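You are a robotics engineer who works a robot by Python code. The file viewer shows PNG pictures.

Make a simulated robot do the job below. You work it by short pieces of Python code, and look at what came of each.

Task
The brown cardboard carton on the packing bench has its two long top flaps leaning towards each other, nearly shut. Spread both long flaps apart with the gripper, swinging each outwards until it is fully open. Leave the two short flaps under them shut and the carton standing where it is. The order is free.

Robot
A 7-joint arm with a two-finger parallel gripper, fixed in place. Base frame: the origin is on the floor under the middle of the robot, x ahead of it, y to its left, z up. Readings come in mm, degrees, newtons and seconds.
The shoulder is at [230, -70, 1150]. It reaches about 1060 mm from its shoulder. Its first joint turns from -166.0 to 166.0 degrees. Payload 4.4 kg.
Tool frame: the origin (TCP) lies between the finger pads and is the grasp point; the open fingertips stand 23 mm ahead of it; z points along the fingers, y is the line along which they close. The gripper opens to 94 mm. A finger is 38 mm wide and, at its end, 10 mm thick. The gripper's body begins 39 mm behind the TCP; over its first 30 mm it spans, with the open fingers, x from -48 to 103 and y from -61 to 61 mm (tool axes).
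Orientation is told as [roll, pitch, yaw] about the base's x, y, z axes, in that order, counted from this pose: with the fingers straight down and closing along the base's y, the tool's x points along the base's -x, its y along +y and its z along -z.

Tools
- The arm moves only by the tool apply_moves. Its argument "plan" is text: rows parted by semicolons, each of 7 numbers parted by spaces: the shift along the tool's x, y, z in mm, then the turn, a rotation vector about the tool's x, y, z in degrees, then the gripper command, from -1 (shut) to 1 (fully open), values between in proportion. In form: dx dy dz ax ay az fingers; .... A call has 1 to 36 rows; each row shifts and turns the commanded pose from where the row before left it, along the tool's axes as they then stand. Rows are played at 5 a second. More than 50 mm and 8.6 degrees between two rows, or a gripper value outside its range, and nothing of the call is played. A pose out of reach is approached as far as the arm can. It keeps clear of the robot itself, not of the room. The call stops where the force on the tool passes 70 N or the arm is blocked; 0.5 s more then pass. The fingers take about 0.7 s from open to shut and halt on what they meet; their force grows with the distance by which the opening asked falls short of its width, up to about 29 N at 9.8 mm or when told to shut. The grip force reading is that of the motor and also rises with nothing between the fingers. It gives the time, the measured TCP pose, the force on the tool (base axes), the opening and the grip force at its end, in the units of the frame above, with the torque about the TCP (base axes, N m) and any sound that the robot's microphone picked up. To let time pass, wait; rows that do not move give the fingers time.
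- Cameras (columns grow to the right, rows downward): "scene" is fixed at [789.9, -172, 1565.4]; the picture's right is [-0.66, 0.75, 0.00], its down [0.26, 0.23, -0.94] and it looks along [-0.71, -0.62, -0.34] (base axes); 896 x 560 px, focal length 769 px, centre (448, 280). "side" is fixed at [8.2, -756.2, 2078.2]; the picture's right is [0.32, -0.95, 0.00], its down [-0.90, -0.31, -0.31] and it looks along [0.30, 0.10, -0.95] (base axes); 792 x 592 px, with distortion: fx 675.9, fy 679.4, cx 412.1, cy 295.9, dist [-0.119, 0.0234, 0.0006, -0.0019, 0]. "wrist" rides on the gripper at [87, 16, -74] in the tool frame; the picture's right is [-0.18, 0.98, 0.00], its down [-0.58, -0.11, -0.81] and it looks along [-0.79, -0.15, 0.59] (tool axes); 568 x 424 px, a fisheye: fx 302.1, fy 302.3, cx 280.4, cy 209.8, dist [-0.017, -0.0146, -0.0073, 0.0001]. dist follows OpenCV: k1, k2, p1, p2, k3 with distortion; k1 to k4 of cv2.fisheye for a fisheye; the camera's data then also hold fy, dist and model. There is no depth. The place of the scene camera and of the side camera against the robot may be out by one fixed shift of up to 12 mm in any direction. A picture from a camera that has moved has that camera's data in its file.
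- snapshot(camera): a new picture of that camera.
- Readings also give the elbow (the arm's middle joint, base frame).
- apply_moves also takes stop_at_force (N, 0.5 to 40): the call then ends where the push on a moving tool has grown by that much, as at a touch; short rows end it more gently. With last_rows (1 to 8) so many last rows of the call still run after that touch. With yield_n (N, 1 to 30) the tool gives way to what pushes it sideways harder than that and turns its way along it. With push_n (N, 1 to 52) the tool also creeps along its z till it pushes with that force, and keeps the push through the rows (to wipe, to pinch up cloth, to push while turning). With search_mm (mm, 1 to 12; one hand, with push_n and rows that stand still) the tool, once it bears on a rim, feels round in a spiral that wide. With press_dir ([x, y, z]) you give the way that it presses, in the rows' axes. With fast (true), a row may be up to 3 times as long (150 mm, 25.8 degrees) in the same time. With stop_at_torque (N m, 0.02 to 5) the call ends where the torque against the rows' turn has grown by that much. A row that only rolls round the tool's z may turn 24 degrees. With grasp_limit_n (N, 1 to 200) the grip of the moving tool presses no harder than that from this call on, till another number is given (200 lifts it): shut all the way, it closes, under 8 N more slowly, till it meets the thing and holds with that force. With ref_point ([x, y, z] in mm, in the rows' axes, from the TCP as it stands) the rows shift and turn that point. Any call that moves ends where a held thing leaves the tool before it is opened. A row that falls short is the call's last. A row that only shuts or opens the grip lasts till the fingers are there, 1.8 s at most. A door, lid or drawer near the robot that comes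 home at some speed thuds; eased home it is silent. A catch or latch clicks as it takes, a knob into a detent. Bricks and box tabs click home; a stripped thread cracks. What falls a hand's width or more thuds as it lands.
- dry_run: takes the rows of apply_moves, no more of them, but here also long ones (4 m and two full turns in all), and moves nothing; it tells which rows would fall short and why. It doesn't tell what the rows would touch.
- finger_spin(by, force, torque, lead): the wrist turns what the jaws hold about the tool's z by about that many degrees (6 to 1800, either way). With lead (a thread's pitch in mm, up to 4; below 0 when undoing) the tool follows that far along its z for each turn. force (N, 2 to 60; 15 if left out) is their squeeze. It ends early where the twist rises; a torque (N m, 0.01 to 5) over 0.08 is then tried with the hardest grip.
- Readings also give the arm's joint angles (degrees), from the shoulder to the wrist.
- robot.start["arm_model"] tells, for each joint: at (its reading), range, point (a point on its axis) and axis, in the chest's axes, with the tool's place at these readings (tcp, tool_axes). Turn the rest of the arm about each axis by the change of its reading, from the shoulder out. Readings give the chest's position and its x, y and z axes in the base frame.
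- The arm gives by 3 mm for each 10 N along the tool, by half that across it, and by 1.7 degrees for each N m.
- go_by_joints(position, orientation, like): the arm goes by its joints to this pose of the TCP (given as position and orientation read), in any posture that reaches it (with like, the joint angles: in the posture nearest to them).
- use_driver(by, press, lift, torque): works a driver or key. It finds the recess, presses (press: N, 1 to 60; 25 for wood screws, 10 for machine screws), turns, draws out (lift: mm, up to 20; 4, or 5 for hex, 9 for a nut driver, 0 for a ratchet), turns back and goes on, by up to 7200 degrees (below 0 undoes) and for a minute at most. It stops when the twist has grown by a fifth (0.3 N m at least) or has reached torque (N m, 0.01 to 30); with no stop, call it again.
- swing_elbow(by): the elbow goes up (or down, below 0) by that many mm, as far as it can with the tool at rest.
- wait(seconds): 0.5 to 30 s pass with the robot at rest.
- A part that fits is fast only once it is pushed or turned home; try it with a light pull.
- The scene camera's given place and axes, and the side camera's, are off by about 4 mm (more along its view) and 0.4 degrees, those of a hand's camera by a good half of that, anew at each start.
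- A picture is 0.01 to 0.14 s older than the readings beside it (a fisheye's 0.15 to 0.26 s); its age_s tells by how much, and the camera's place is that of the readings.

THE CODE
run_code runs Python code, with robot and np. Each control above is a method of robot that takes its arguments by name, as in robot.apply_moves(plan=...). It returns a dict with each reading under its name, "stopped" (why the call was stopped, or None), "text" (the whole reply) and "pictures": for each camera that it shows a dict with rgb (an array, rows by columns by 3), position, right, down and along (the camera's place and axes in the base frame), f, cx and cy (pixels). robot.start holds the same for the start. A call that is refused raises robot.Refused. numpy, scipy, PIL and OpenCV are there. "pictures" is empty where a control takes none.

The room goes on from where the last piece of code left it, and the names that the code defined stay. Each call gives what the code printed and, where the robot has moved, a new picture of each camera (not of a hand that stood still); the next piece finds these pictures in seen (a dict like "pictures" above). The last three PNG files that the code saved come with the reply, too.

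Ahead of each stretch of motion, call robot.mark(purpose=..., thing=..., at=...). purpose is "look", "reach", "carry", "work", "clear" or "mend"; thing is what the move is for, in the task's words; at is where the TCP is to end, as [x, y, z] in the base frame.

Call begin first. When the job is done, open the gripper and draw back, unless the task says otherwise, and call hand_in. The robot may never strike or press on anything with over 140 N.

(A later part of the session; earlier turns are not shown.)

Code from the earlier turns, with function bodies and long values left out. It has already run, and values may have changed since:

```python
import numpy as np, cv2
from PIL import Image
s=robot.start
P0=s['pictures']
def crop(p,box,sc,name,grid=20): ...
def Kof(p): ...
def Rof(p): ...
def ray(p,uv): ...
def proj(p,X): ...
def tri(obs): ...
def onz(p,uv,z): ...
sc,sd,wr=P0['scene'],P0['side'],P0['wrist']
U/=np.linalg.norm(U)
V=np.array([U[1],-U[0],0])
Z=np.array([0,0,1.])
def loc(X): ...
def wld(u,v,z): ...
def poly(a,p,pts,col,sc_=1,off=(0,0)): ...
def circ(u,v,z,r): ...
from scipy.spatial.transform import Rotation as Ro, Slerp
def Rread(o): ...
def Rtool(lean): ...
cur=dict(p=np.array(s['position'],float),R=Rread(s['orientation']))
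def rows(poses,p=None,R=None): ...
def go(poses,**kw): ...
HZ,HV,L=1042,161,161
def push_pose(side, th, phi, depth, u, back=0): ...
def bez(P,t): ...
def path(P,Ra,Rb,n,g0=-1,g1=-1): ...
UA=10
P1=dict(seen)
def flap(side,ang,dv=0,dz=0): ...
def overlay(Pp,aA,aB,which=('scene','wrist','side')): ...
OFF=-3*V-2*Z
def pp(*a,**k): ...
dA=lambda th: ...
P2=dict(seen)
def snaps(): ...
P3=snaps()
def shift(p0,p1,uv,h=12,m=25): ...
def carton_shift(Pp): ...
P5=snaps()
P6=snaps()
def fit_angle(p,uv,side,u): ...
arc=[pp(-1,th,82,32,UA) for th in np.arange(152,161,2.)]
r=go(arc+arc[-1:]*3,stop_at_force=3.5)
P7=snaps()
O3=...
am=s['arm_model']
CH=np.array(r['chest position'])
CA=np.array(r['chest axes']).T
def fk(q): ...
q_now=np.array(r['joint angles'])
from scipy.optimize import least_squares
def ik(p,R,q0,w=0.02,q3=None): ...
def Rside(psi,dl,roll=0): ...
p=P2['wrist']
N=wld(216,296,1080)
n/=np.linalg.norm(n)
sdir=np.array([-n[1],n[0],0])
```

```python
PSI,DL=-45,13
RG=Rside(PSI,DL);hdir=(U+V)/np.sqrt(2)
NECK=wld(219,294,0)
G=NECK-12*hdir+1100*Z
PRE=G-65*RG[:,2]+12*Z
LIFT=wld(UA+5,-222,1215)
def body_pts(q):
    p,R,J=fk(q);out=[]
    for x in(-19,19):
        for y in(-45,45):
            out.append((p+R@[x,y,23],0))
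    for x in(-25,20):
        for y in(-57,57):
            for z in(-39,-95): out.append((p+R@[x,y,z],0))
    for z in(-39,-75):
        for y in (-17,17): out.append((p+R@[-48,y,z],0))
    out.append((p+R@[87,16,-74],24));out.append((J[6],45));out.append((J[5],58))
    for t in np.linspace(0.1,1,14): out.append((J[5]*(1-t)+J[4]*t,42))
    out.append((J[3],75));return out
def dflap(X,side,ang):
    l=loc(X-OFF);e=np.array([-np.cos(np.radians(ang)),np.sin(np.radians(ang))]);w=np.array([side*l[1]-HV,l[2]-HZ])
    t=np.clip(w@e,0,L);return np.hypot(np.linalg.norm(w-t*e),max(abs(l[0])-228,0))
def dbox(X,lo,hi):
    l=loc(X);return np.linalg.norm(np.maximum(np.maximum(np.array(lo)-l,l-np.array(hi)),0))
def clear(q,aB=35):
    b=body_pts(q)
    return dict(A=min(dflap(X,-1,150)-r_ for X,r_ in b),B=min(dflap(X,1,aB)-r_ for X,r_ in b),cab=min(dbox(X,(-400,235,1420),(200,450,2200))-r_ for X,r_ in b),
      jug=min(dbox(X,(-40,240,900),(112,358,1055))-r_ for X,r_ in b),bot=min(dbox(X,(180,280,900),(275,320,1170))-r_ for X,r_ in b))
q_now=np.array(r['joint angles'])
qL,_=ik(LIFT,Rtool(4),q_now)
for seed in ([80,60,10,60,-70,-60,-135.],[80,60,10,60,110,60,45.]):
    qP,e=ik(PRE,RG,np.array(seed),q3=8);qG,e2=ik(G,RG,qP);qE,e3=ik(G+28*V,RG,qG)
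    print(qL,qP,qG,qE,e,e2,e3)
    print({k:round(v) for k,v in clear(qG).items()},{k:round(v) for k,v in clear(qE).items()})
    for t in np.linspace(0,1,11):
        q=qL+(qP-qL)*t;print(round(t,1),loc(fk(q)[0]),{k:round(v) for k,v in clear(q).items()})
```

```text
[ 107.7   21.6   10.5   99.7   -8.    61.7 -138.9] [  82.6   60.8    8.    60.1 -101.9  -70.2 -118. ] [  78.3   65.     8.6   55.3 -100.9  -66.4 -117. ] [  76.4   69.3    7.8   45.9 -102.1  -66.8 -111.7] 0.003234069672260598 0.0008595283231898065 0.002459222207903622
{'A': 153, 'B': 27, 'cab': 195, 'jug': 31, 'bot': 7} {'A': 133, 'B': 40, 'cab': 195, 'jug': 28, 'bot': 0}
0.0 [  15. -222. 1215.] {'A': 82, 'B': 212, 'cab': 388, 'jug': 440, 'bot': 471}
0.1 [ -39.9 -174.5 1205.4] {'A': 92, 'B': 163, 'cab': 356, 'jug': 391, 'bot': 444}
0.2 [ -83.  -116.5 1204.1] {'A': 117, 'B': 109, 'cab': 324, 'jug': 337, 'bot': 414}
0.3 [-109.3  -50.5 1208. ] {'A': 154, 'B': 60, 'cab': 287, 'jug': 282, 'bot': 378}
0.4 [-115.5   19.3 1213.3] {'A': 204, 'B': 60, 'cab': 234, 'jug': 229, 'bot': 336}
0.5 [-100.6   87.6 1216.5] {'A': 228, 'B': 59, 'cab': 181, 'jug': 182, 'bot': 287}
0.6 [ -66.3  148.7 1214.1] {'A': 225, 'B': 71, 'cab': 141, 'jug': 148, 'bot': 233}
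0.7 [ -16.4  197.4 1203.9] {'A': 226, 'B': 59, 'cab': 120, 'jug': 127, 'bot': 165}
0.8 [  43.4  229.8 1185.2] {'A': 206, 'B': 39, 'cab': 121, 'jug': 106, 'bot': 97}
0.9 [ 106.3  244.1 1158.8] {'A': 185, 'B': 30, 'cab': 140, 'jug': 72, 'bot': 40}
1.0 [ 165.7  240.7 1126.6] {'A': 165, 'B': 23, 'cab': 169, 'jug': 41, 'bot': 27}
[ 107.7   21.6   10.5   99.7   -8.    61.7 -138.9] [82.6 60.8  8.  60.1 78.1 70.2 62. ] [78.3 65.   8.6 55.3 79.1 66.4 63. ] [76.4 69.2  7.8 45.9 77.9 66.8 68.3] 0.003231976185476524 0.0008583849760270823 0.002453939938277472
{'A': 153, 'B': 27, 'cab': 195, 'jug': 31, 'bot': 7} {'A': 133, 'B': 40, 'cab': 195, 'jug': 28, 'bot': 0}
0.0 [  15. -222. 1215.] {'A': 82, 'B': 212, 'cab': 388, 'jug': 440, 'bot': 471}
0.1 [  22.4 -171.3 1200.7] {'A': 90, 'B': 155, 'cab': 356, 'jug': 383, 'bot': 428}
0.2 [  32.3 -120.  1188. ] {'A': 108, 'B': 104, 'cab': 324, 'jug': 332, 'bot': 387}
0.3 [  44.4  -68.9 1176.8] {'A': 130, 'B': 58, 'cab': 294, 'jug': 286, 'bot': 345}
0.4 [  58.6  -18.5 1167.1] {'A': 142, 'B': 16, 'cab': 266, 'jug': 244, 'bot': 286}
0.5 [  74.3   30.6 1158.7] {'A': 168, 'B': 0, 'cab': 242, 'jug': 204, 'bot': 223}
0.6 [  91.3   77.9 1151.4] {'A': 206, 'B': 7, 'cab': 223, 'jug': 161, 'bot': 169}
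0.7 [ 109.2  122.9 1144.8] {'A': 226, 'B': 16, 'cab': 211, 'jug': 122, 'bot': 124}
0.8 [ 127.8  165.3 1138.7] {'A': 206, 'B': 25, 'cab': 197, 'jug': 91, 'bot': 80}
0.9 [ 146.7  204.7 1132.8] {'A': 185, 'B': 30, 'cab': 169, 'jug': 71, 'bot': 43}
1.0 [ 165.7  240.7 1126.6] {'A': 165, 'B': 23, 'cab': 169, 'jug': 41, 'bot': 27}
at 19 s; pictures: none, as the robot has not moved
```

```python
def jpath(P,qa,qb,n,grip,ramp=0.2):
    ts=np.linspace(0,1,400);pts=np.array([bez(P,t) for t in ts]);al=np.r_[0,np.cumsum(np.linalg.norm(np.diff(pts,axis=0),axis=1))]
    vel=np.clip(np.minimum(ts,1-ts)/ramp,0.05,1);W=np.cumsum(vel);W/=W[-1]
    out=[];qs=[];q=qa.copy()
    for i in range(1,n+1):
        w=np.interp(i/n,ts,W);p=bez(P,np.interp(w*al[-1],al,ts));qq=qa+(qb-qa)*w
        def f(x):
            qq[[0,1,3]]=x;return fk(qq)[0]-p
        qq[[0,1,3]]=least_squares(f,q[[0,1,3]]).x;q=qq.copy();qs.append(q);out.append((p,Ro.from_matrix(fk(q)[1]).as_matrix(),grip(w)))
    return out,qs
def steps(poses):
    pr=[(cur['p'],cur['R'],0)]+poses
    return max(np.linalg.norm(a[0]-b[0]) for a,b in zip(pr[:-1],pr[1:])),max(np.degrees(Ro.from_matrix(a[1].T@b[1]).magnitude()) for a,b in zip(pr[:-1],pr[1:]))
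PRE=G-65*RG[:,2]+16*Z
qP,e=ik(PRE,RG,np.array([80,60,10,60,80,70,60.]),q3=8)
toB,qs=jpath([cur['p'],wld(12,-222,1235),wld(60,10,1265),wld(120,195,1185),PRE],q_now,qP,30,lambda w:-1 if w<0.5 else 0.5,0.15)
toB[-1]=(PRE,RG,0.5)
print(steps(toB))
for (p,_,_),q in list(zip(toB,qs))[::2]: print(loc(p),q,{k:round(v) for k,v in clear(q).items()})
print(robot.dry_run(plan=rows(toB+[(G,RG,0.5),(G+28*V+5*Z,RG,0.5)]))['text'])
```

```text
(np.float64(22.905550910234787), np.float64(9.806022022765214))
[  10.4 -262.  1124.9] [ 108.4   25.9    7.9  107.2  -12.2   51.9 -137. ] {'A': 14, 'B': 227, 'cab': 431, 'jug': 451, 'bot': 496}
[  11.3 -252.3 1143.2] [ 108.3   24.6    7.9  106.2   -9.    52.5 -129.9] {'A': 4, 'B': 219, 'cab': 425, 'jug': 446, 'bot': 493}
[  15.6 -224.7 1172.1] [ 107.2   23.1    7.9  103.8   -2.8   53.8 -116.1] {'A': 40, 'B': 203, 'cab': 408, 'jug': 426, 'bot': 476}
[  22.9 -185.7 1194.7] [ 105.3   23.     7.9  100.5    4.4   55.3 -100.4] {'A': 79, 'B': 170, 'cab': 385, 'jug': 397, 'bot': 451}
[  31.9 -143.2 1209.3] [103.2  24.1   7.9  97.1  11.5  56.7 -84.7] {'A': 117, 'B': 140, 'cab': 358, 'jug': 368, 'bot': 418}
[  42.   -99.4 1217.7] [101.1  26.1   7.9  93.5  18.6  58.2 -69. ] {'A': 147, 'B': 113, 'cab': 329, 'jug': 337, 'bot': 376}
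[  53.   -55.  1221.2] [ 98.9  28.7   7.9  89.7  25.7  59.6 -53.3] {'A': 170, 'B': 85, 'cab': 294, 'jug': 305, 'bot': 321}
[  64.7  -10.8 1220.6] [ 96.8  31.9   7.9  85.9  32.8  61.1 -37.6] {'A': 190, 'B': 58, 'cab': 260, 'jug': 271, 'bot': 270}
[  77.2   33.1 1216.3] [ 94.6  35.6   8.   82.   39.9  62.5 -21.9] {'A': 216, 'B': 39, 'cab': 222, 'jug': 234, 'bot': 223}
[  90.6   76.2 1208.6] [92.5 39.6  8.  78.  47.  63.9 -6.1] {'A': 233, 'B': 39, 'cab': 195, 'jug': 197, 'bot': 180}
[ 104.8  118.3 1197.5] [90.3 44.1  8.  73.8 54.2 65.4  9.6] {'A': 253, 'B': 54, 'cab': 183, 'jug': 159, 'bot': 140}
[ 120.2  158.9 1182.8] [88.  48.8  8.  69.4 61.3 66.8 25.3] {'A': 232, 'B': 57, 'cab': 166, 'jug': 124, 'bot': 99}
[ 137.3  197.1 1164.3] [85.8 53.8  8.  65.  68.4 68.3 41. ] {'A': 203, 'B': 54, 'cab': 145, 'jug': 103, 'bot': 58}
[ 154.4  226.8 1144.2] [83.7 58.2  8.  61.5 74.6 69.5 54.6] {'A': 179, 'B': 38, 'cab': 151, 'jug': 65, 'bot': 34}
[ 164.4  239.3 1132.2] [82.7 60.3  8.  60.2 77.7 70.2 61.4] {'A': 168, 'B': 28, 'cab': 163, 'jug': 46, 'bot': 28}
every row is in reach
at 19 s; pictures: scene, wrist, side
```

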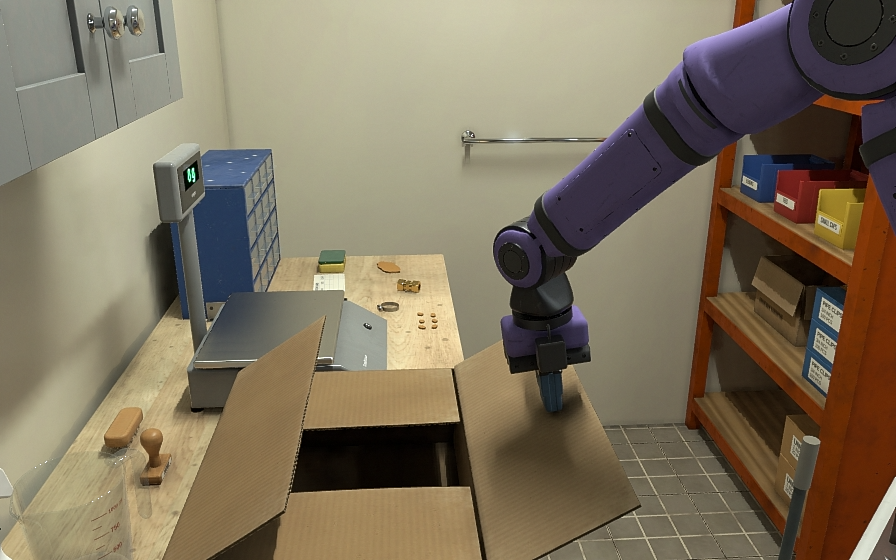

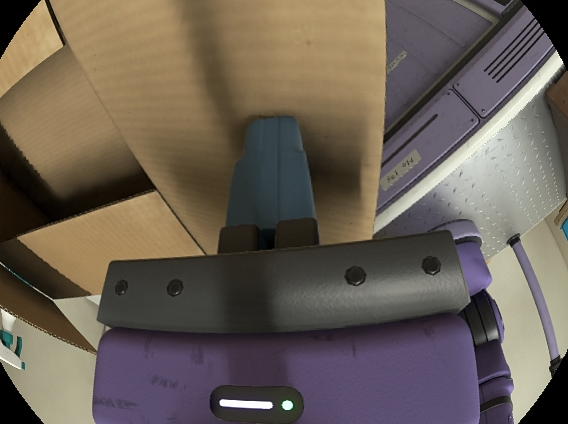

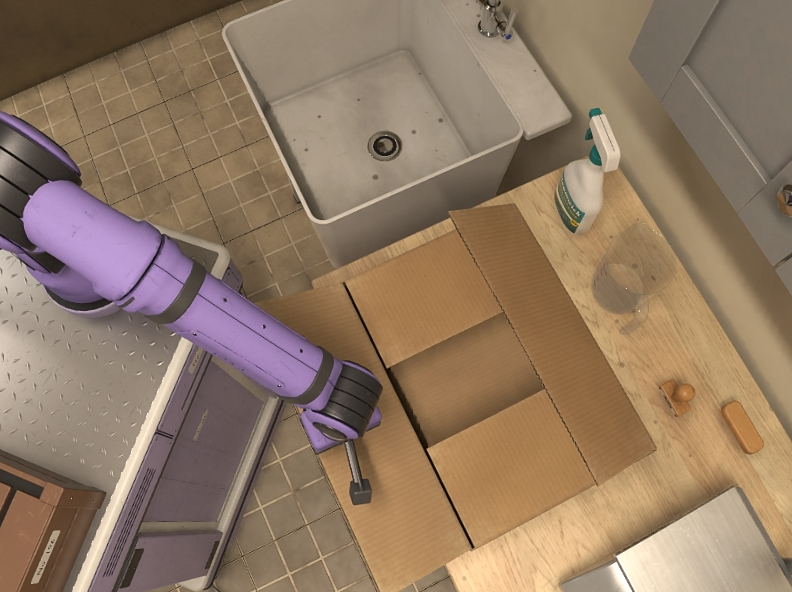

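```python
toB,qs=jpath([cur['p'],wld(12,-222,1235),wld(60,10,1265),wld(120,195,1185),PRE],q_now,qP,36,lambda w:-1 if w<0.5 else 0.5,0.15)
toB[-1]=(PRE,RG,0.5);print(steps(toB))
robot.mark(purpose='reach',thing='spray bottle standing in the swing of the wall-side long flap',at=[float(x) for x in PRE])
r=go(toB)
P8=snaps();print(carton_shift(P8))
```

```text
(np.float64(19.088251914270273), np.float64(8.176813777646759))
time: 26.9
position: [560.3, -858.8, 1129.3]
orientation: [-1.5, 77.0, 178.3]
contact_force: [-0.4, -0.1, 0.4]
torque: [-0.01, 0.02, 0.02]
grip_width: 70.1
finger_force: 0.1
joint angles: [83.8, 60.5, 10.7, 60.7, 76.4, 68.9, 62.5]
elbow: [283.1, -492.8, 1343.8]
joints allow a turn about the tool's z of: [110.0, -240.0]
chest position: [231.9, -1.9, 1148.9]
chest axes: [[1.0, 0.0, -0.001], [0.0, 1.0, 0.0016], [0.001, -0.0016, 1.0]]
local [ 167.1  241.3 1129.3] aim [ 165.7  240.7 1130.6]
[(-1, 0, 0.96), (-1, 1, 0.94), (8, 1, 0.46)]
at 27 s; pictures: scene, wrist, side
```

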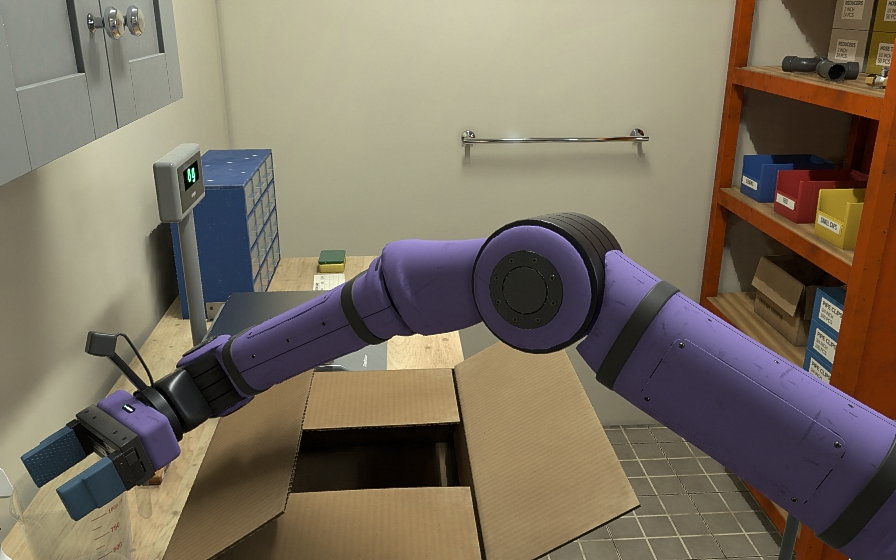

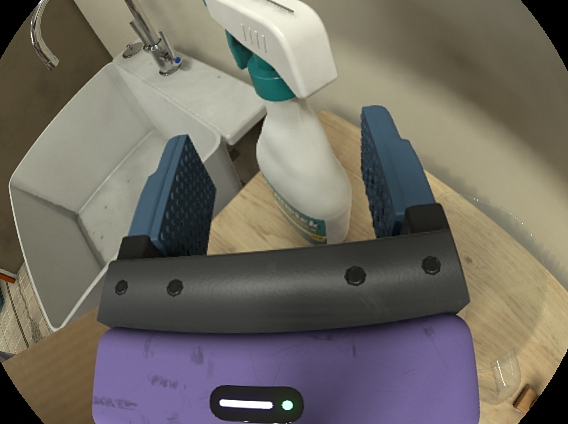

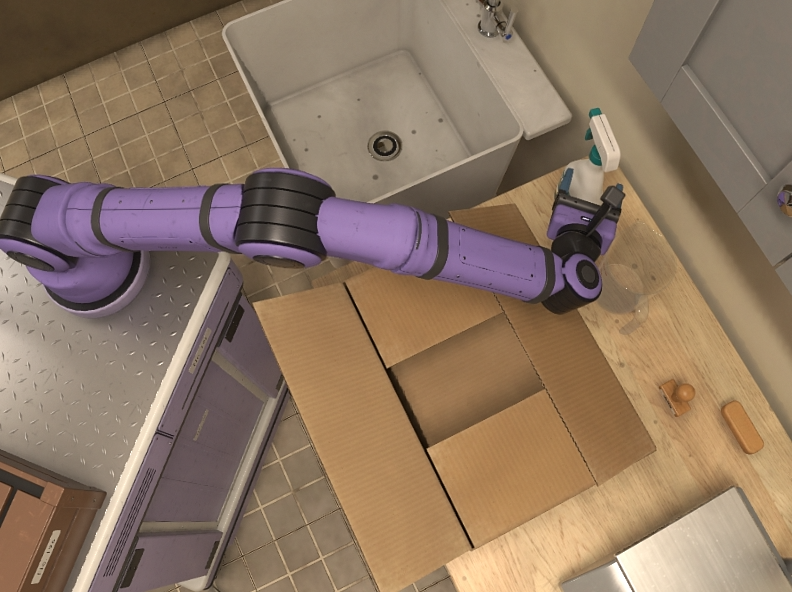

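```python
w8=P8['wrist']
def ovl(p,box,S,name,curves):
    a=np.array(Image.fromarray(p['rgb']).crop(box).resize(((box[2]-box[0])*S,(box[3]-box[1])*S),Image.BICUBIC))
    for c,col in curves: poly(a,p,c,col,S,box[:2])
    Image.fromarray(a).save(name)
cv_=[(circ(219,294,1110,15.7),(255,0,0)),(circ(219,294,1130,15.7),(255,0,0))]
ovl(w8,(190,0,370,180),6,'a.png',cv_)
ovl(P2['wrist'],(20,270,100,370),10,'b.png',cv_)
crop(w8,(190,0,370,180),6,'c.png',10)
```

```text
at 27 s; pictures: a.png, b.png, c.png
```

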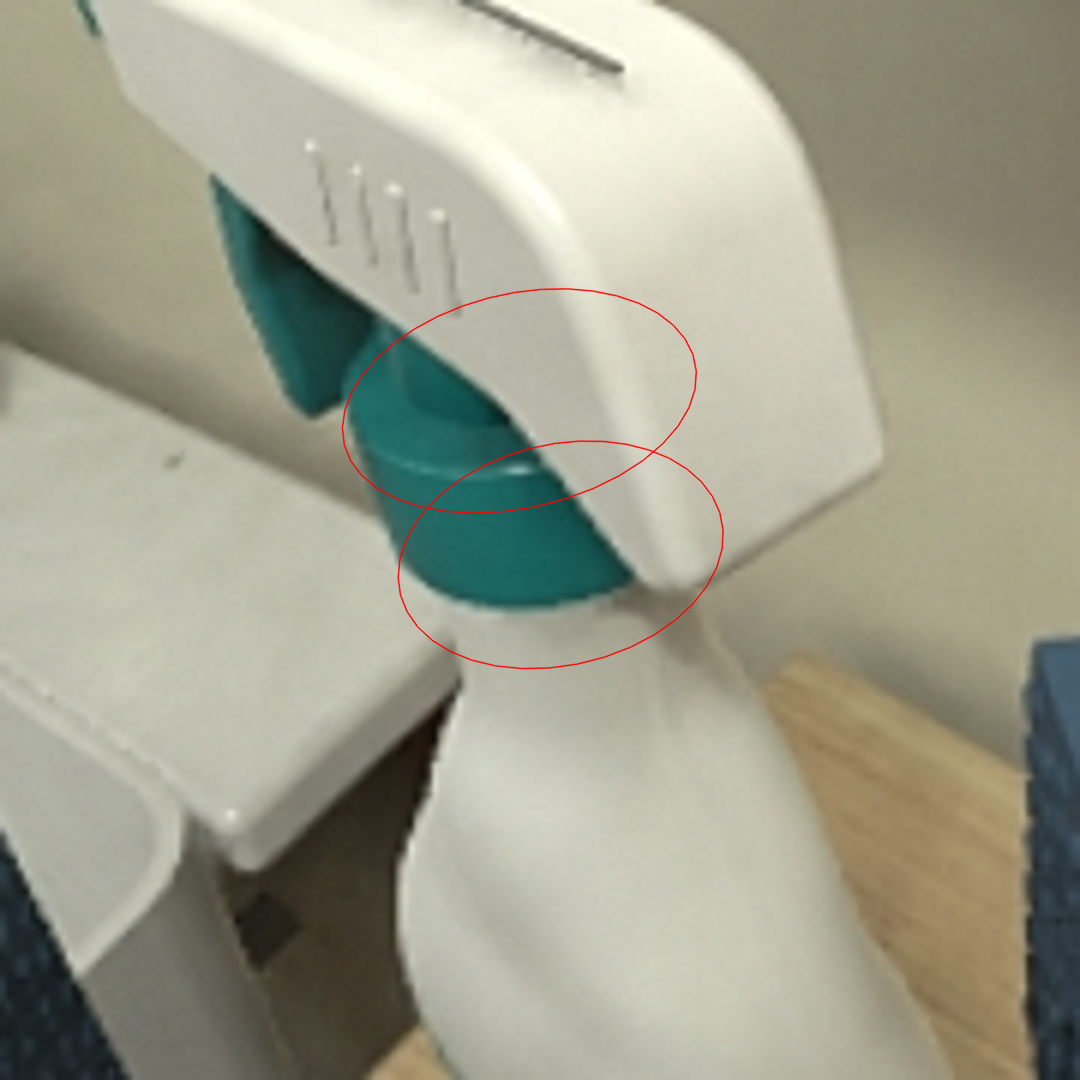

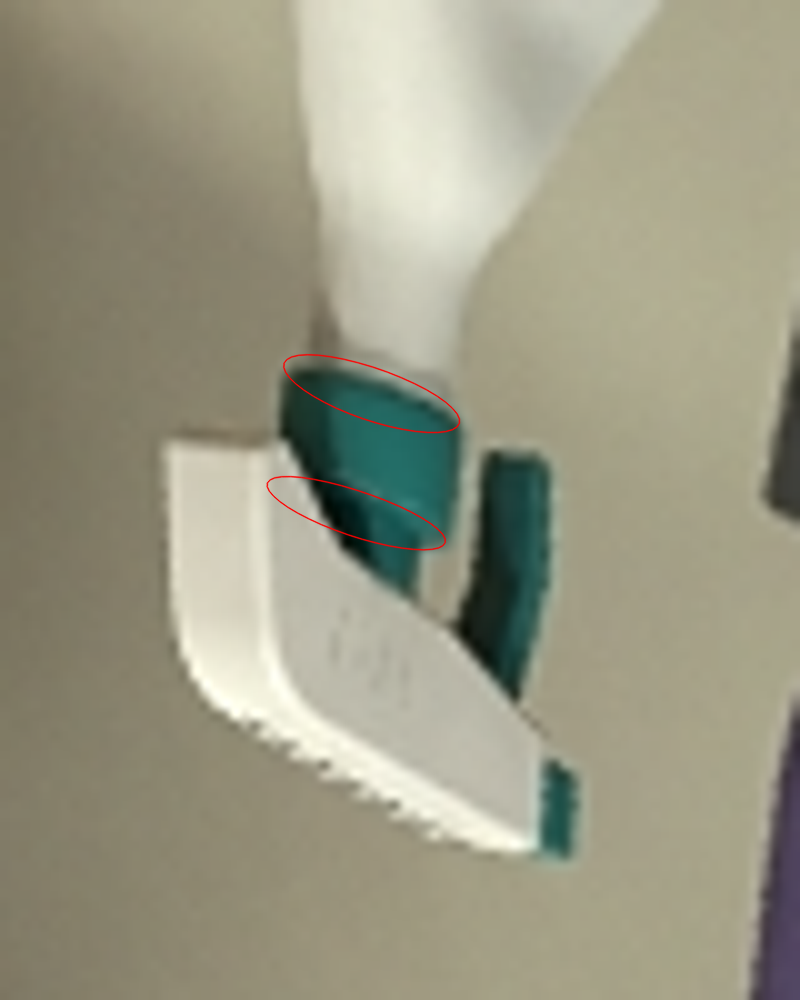

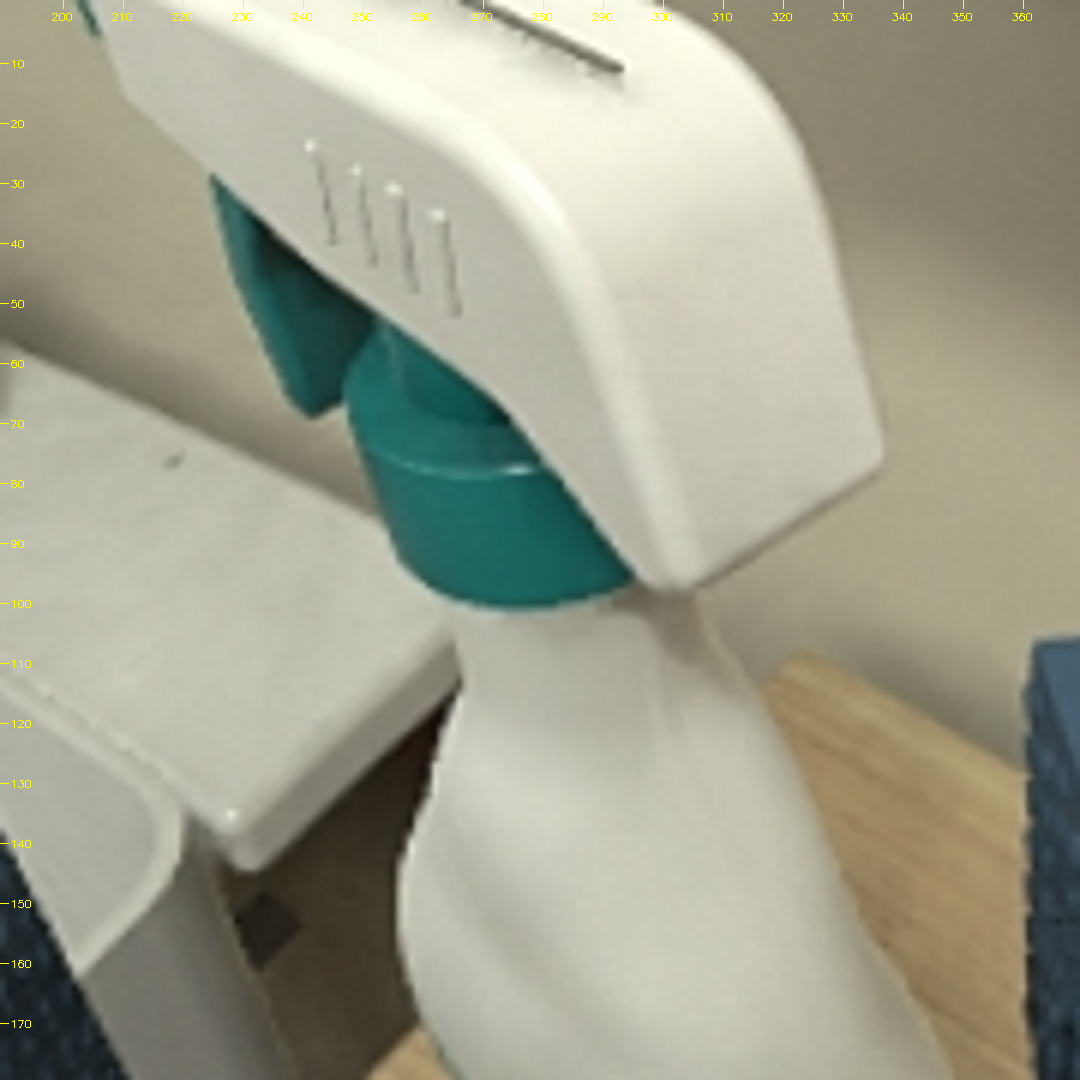

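```python
w2=P2['wrist']
rim=[(w8,0,[(256,92),(262,98),(275,100.8),(287,99),(294,96.5)]),(w8,1,[(247,66),(250,73),(258,77.5),(268,78.7),(279,77.3)]),
     (w2,0,[(48,307.7),(53,306.3),(60,308),(65.5,311.5)]),(w2,1,[(53.5,317.2),(59,318.5),(64.5,322)])]
def f(x):
    e=[]
    for p,k,pts in rim:
        c=proj(p,[wld(x[0]+x[4]*np.cos(t),x[1]+x[4]*np.sin(t),x[2+k]) for t in np.linspace(0,2*np.pi,1500)])
        e+=[np.linalg.norm(c-uv,axis=1).min() for uv in pts]
    return np.array(e)
o=least_squares(f,[223,298,1111,1127,15.7],diff_step=1e-4);print(o.x,o.fun)
for k,ob in {'head rear low front':[(w8,(301.5,97.5)),(w2,(45.7,314)),(P1['wrist'],(88.7,295))],'head rear low back':[(w8,(336.3,77)),(w2,(36.3,313.5)),(P1['wrist'],(75.7,295.3))],'trigger':[(w8,(241.5,69)),(w2,(73,315))],'label':[(w8,(324,222)),(w2,(60.2,234.7)),(P1['wrist'],(103.5,210))]}.items():
    X,e=tri(ob);d=X-wld(o.x[0],o.x[1],0);print(k,loc(X),e,'ahead',round(d@hdir,1),'lat',round(d@RG[:,1],1))
cv_=[(circ(*o.x[:2],o.x[2],o.x[4]),(255,0,0)),(circ(*o.x[:2],o.x[3],o.x[4]),(255,0,0))]
ovl(w8,(190,0,370,180),5,'a.png',cv_)
ovl(P8['side'],(540,100,640,245),6,'b.png',cv_+[([cur['p']+cur['R']@np.array([x,y*sg,z]) for x,y,z in ((19,35,-39),(19,35,23),(19,45,23),(19,47,-39))],(0,255,0)) for sg in (1,-1)])
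crop(P8['scene'],(0,320,260,560),5,'c.png')
```

```text
[ 226.2  300.3 1108.9 1126.3   16.2] [0.  0.4 0.1 0.2 0.1 0.2 0.  0.1 0.1 0.2 0.6 0.  0.2 0.1 0.1 0.3 0.1]
head rear low front [ 189.4  282.2 1131.5] [1.3, 0.6, 1.1] ahead -38.8 lat 13.2
head rear low back [ 184.   302.1 1132.5] [1.6, 0.5, 1.7] ahead -28.6 lat 31.1
trigger [ 264.2  300.5 1102.7] [0.6, 0.6] ahead 27.0 lat -26.7
label [ 179.8  275.2 1002.6] [2.1, 0.8, 2.1] ahead -50.5 lat 15.1
at 27 s; pictures: a.png, b.png, c.png
```

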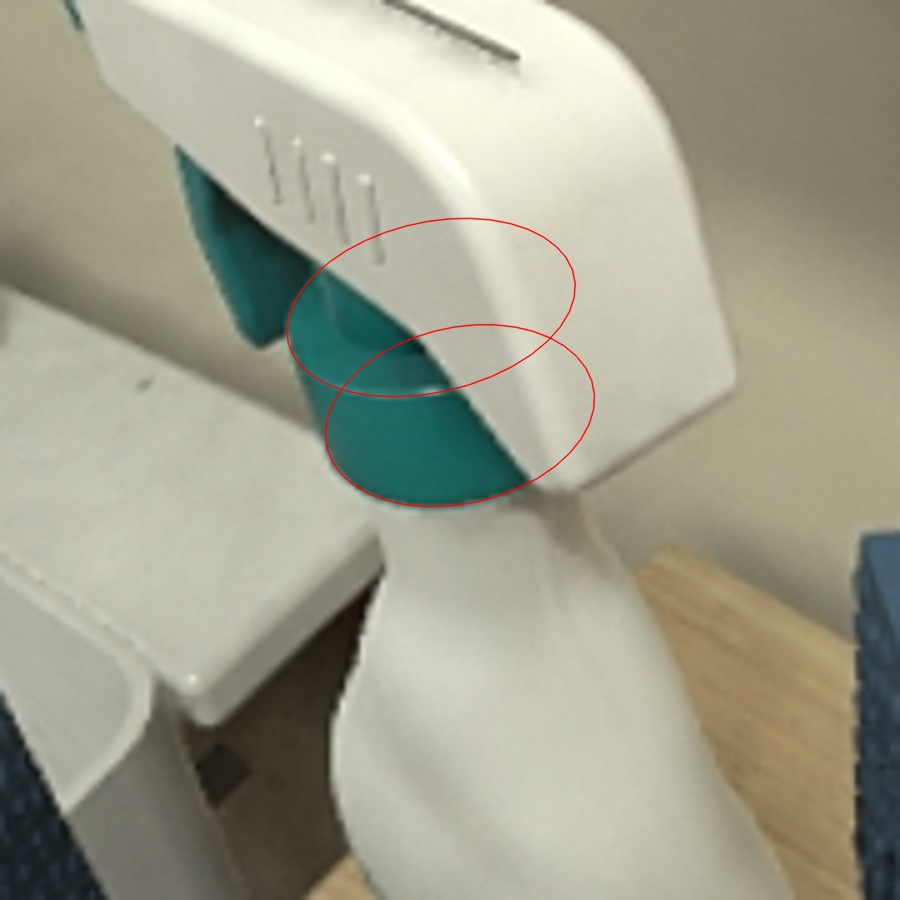

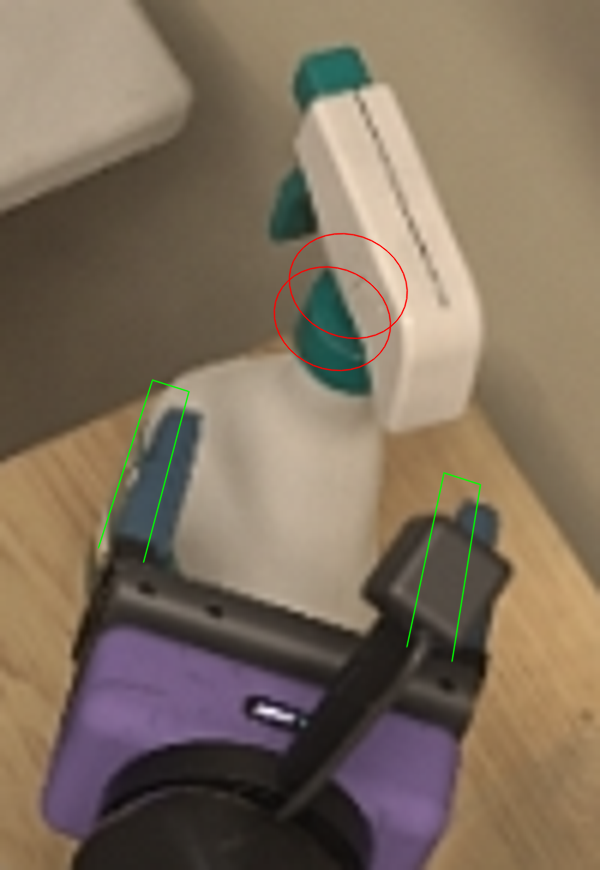

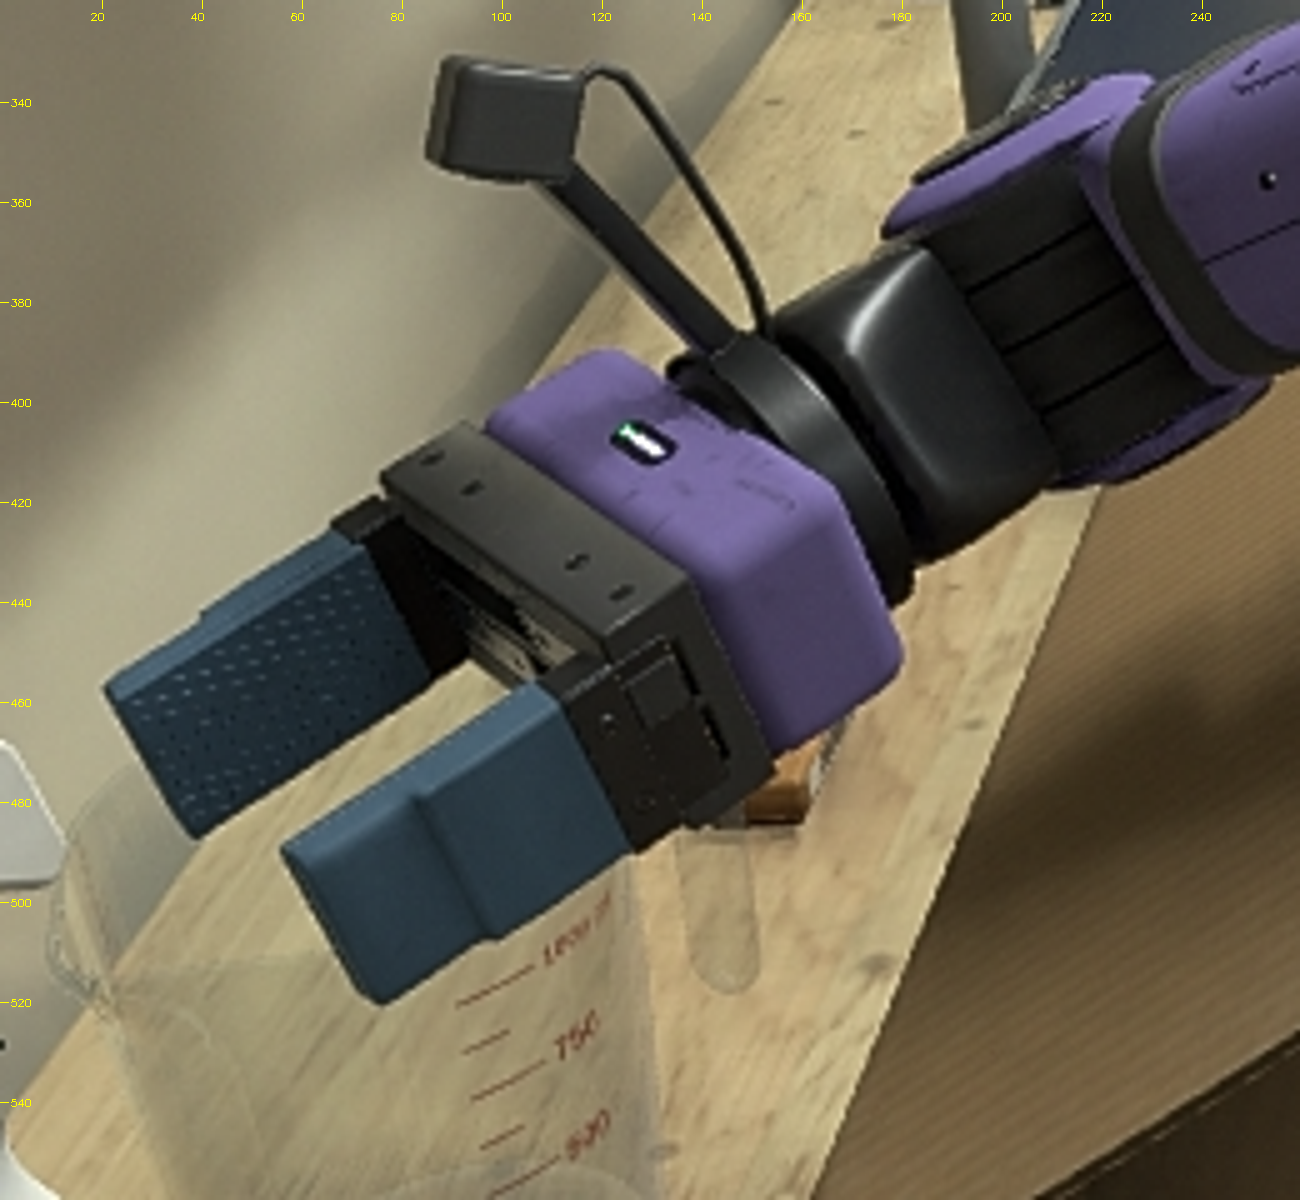

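```python
def f(x):
    return np.r_[proj(w8,cur['p']+cur['R']@[x[0],x[2],x[1]])[0]-(450,231),proj(w8,cur['p']+cur['R']@[x[0],-x[2],x[1]])[0]-(110,261)]
o2=least_squares(f,[25,-40,55]);print(o2.x,o2.fun)
NECK=wld(226,300,0)
G=NECK-12.5*hdir+1099.5*Z
for nm,t in dict(rail=[o2.x[0],0,o2.x[1]],tiptop=[19,0,23],tipbot=[-19,0,23],fingtop=[19,0,-30],motor=[-48,0,-39]).items():
    X=G+RG@np.array(t);print(nm,'ahead',round((X-NECK)@hdir,1),'z',round(X[2],1))
q_now=np.array(r['joint angles']);qG,e=ik(G,RG,q_now);qE,e=ik(G+28*V,RG,qG);print(qG,qE,clear(qG),clear(qE))
inn=path([cur['p'],G-50*RG[:,2]+1*Z,G-35*RG[:,2]-1*Z,G],cur['R'],RG,9,0.5,0.5)
for p,_,_ in inn: print(loc(p))
print(robot.dry_run(plan=rows(inn+[(G+28*V+6*Z,RG,-1)]))['text'])
```

```text
[ 26.8 -41.1  45.6] [-0.  -0.1  0.   0.1]
rail ahead -46.5 z 1134.8
tiptop ahead 14.2 z 1112.8
tipbot ahead 5.6 z 1075.8
fingtop ahead -37.5 z 1124.8
motor ahead -61.3 z 1061.5
[78.7 65.4 11.2 54.7 77.1 64.8 63.5] [76.6 69.8 10.2 45.1 75.8 65.5 69. ] {'A': np.float64(149.79292970387323), 'B': np.float64(29.82901458872483), 'cab': np.float64(195.0831830164941), 'jug': np.float64(33.769248832211545), 'bot': np.float64(1.7909414393518546)} {'A': np.float64(130.12101603629176), 'B': np.float64(39.93413594721592), 'cab': np.float64(195.0833637182966), 'jug': np.float64(30.47454618070617), 'bot': np.float64(0.0)}
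[ 168.6  242.8 1127.6]
[ 172.6  246.8 1123.4]
[ 178.7  252.9 1117.7]
[ 186.4  260.5 1111.9]
[ 194.9  269.  1107.3]
[ 203.3  277.3 1103.9]
[ 210.4  284.4 1101.5]
[ 215.3  289.3 1100. ]
[ 217.2  291.2 1099.5]
every row is in reach
at 27 s; pictures: scene, wrist, side
```

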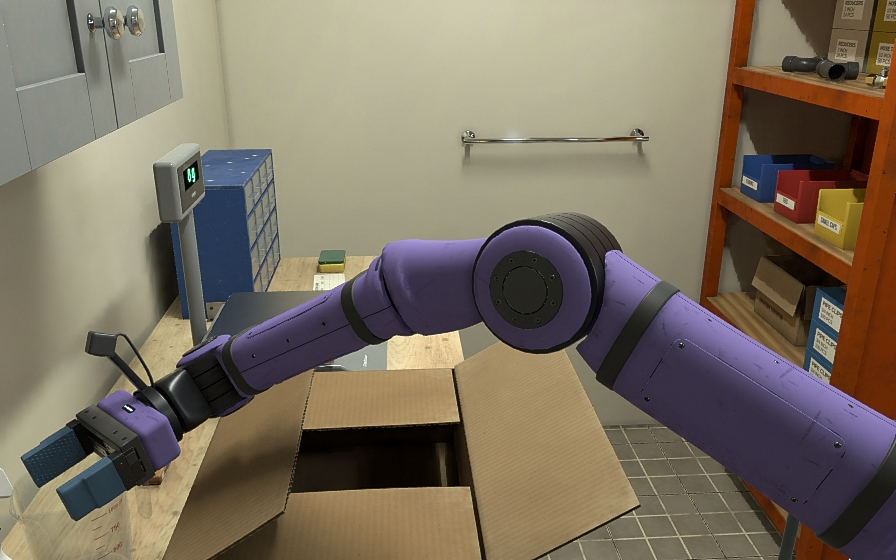

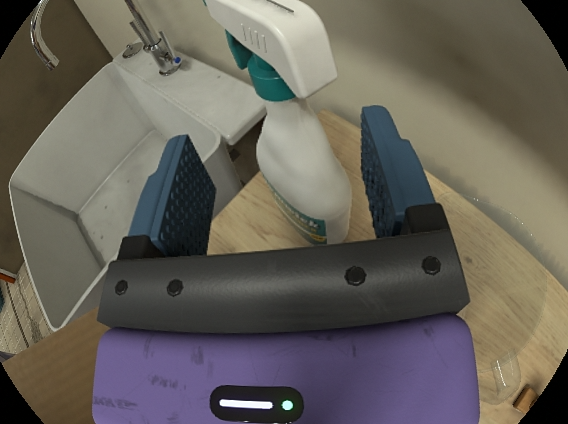

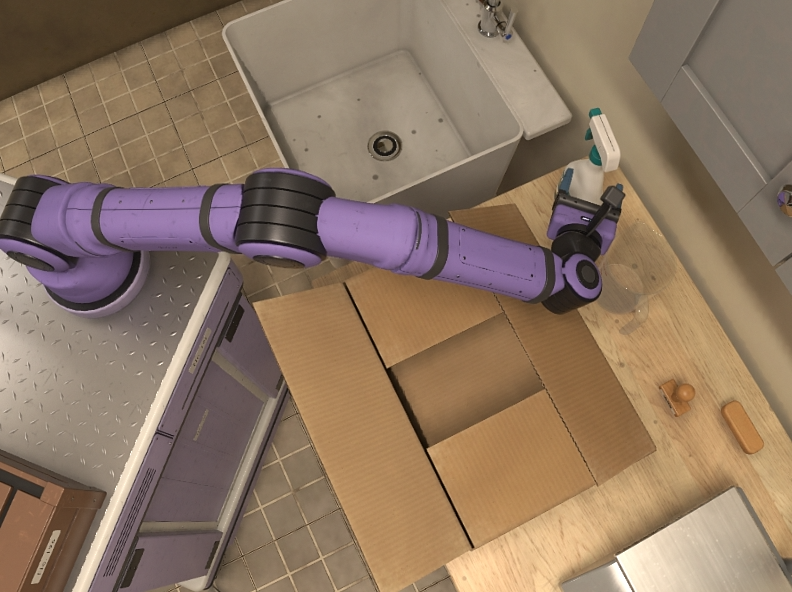

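```python
inn=[(p,R,0.7) for p,R,_ in inn]
robot.mark(purpose='reach',thing='spray bottle standing in the swing of the wall-side long flap',at=[float(x) for x in G])
r=go(inn)
P9=snaps()
ovl(P9['wrist'],(120,20,460,290),4,'a.png',cv_)
crop(P9['scene'],(0,380,200,560),5,'b.png')
print(shift(P0['side'],P9['side'],(596,116),h=9,m=10))
```

```text
time: 29.0
position: [631.4, -859.0, 1100.6]
orientation: [1.1, 76.9, -179.0]
contact_force: [0.9, -0.6, -0.6]
torque: [0.04, 0.04, 0.01]
grip_width: 80.3
finger_force: 0.1
joint angles: [78.8, 65.2, 11.4, 54.9, 77.0, 64.6, 63.3]
elbow: [323.0, -500.4, 1307.2]
joints allow a turn about the tool's z of: [110.0, -240.0]
chest position: [232.0, -1.9, 1148.9]
chest axes: [[1.0, 0.0, -0.0011], [0.0, 1.0, 0.0016], [0.0011, -0.0016, 1.0]]
local [ 217.3  291.7 1100.6] aim [ 217.2  291.2 1099.5]
(0, 0, 1.0)
at 29 s; pictures: scene, wrist, side, a.png, b.png
```

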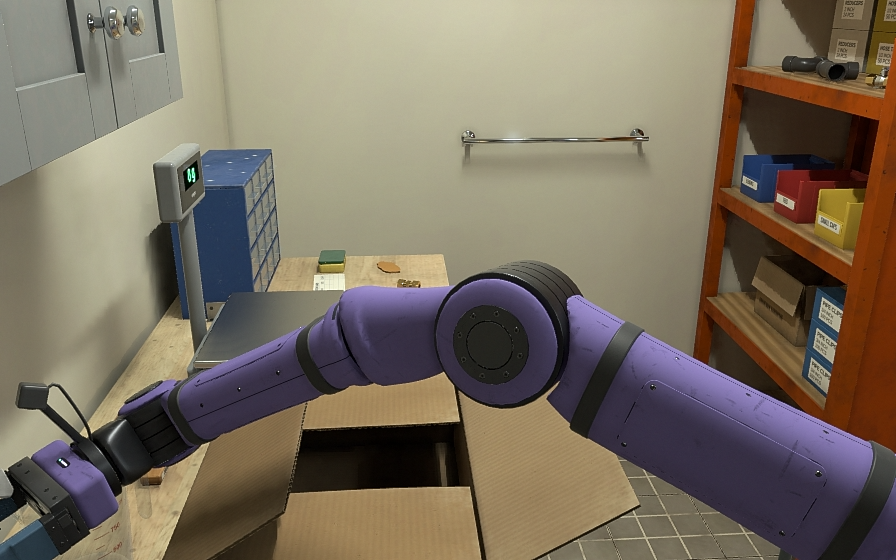

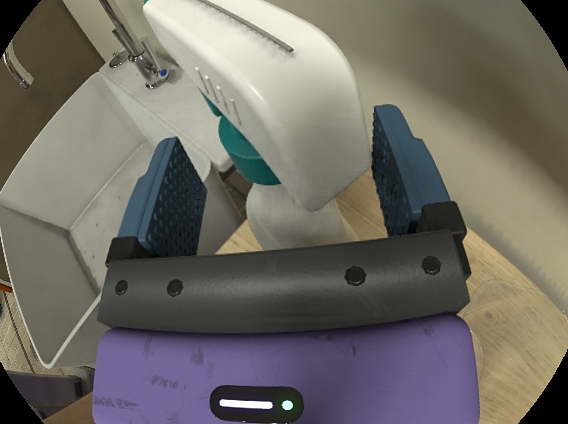

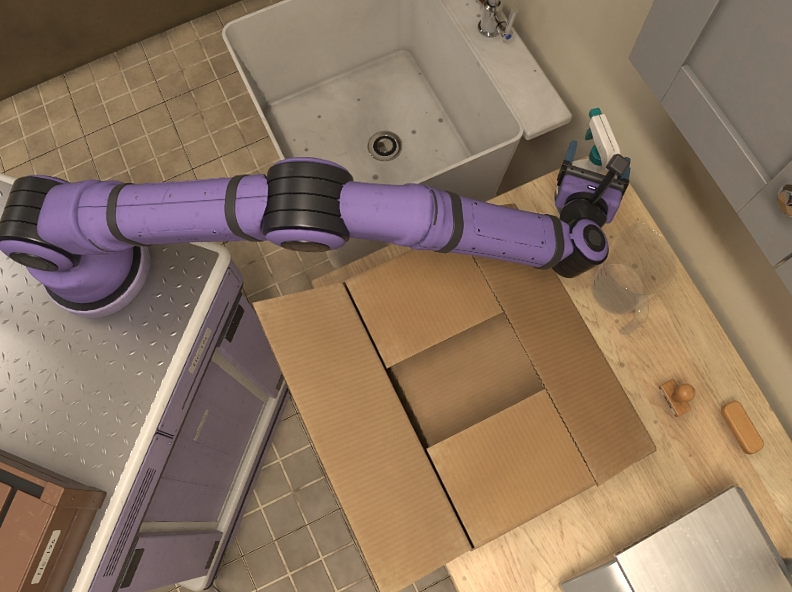

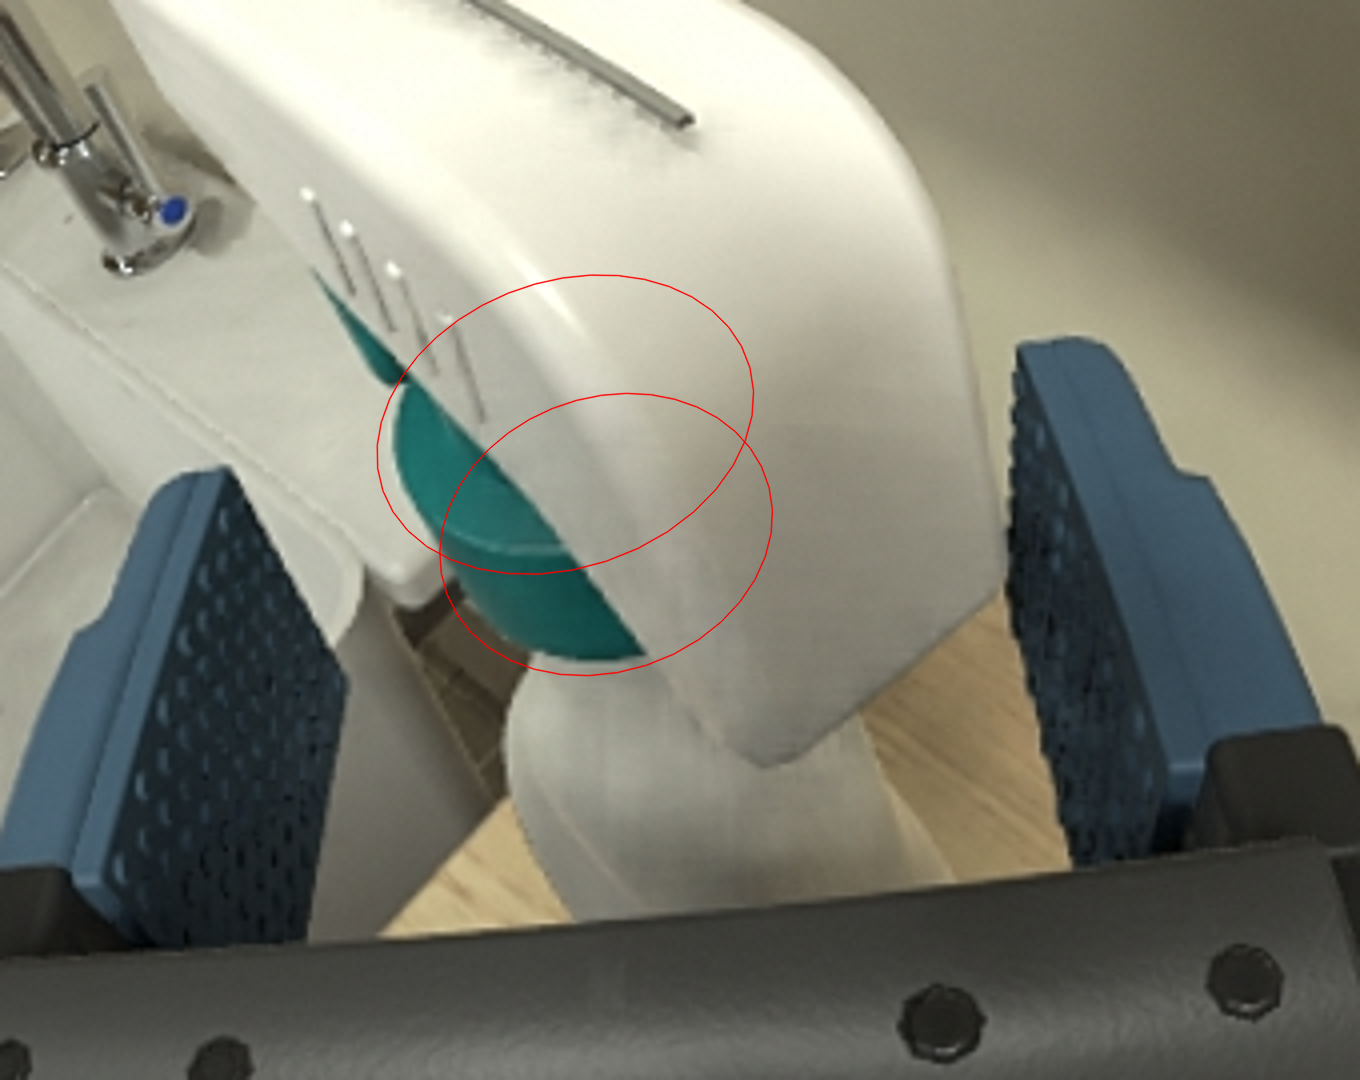

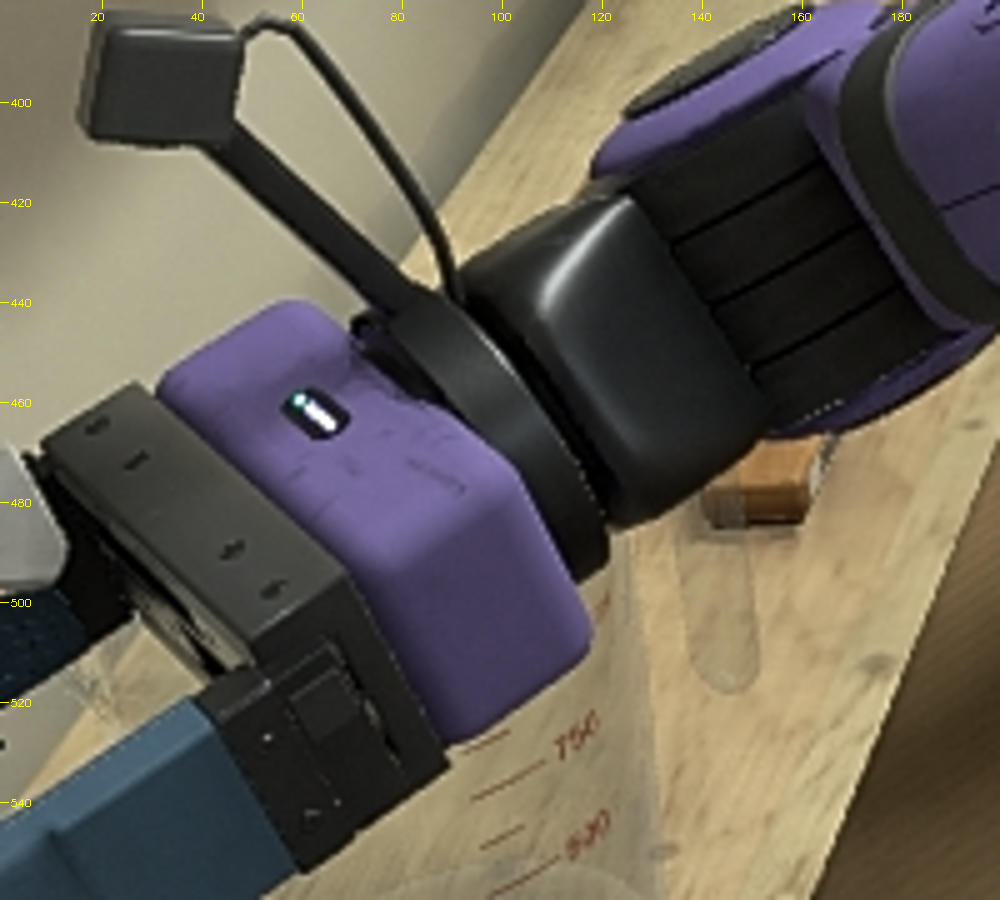

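```python
robot.mark(purpose='reach',thing='spray bottle standing in the swing of the wall-side long flap',at=[float(x) for x in cur['p']])
r=go([(cur['p'],cur['R'],-1)],grasp_limit_n=22)
P10=snaps();print(shift(P0['side'],P10['side'],(596,116),h=9,m=10))
crop(P10['wrist'],(120,20,460,290),3,'a.png')
```

```text
time: 31.1
position: [630.9, -860.5, 1100.0]
orientation: [0.8, 76.9, -179.4]
contact_force: [-0.2, -1.5, 0.0]
mean force: [-0.12, 0.17, -0.14]
torque: [-0.04, -0.08, 0.01]
grip_width: 32.8
finger_force: 20.4
joint angles: [78.9, 65.1, 11.4, 55.1, 77.0, 64.5, 63.3]
elbow: [323.8, -500.0, 1308.6]
joints allow a turn about the tool's z of: [110.0, -240.0]
chest position: [232.0, -1.9, 1148.9]
chest axes: [[1.0, 0.0, -0.0011], [0.0, 1.0, 0.0017], [0.0011, -0.0017, 1.0]]
local [ 215.9  292.4 1100. ] aim [ 217.3  291.7 1100.6]
(0, 0, 1.0)
at 31 s; pictures: scene, wrist, side, a.png
```

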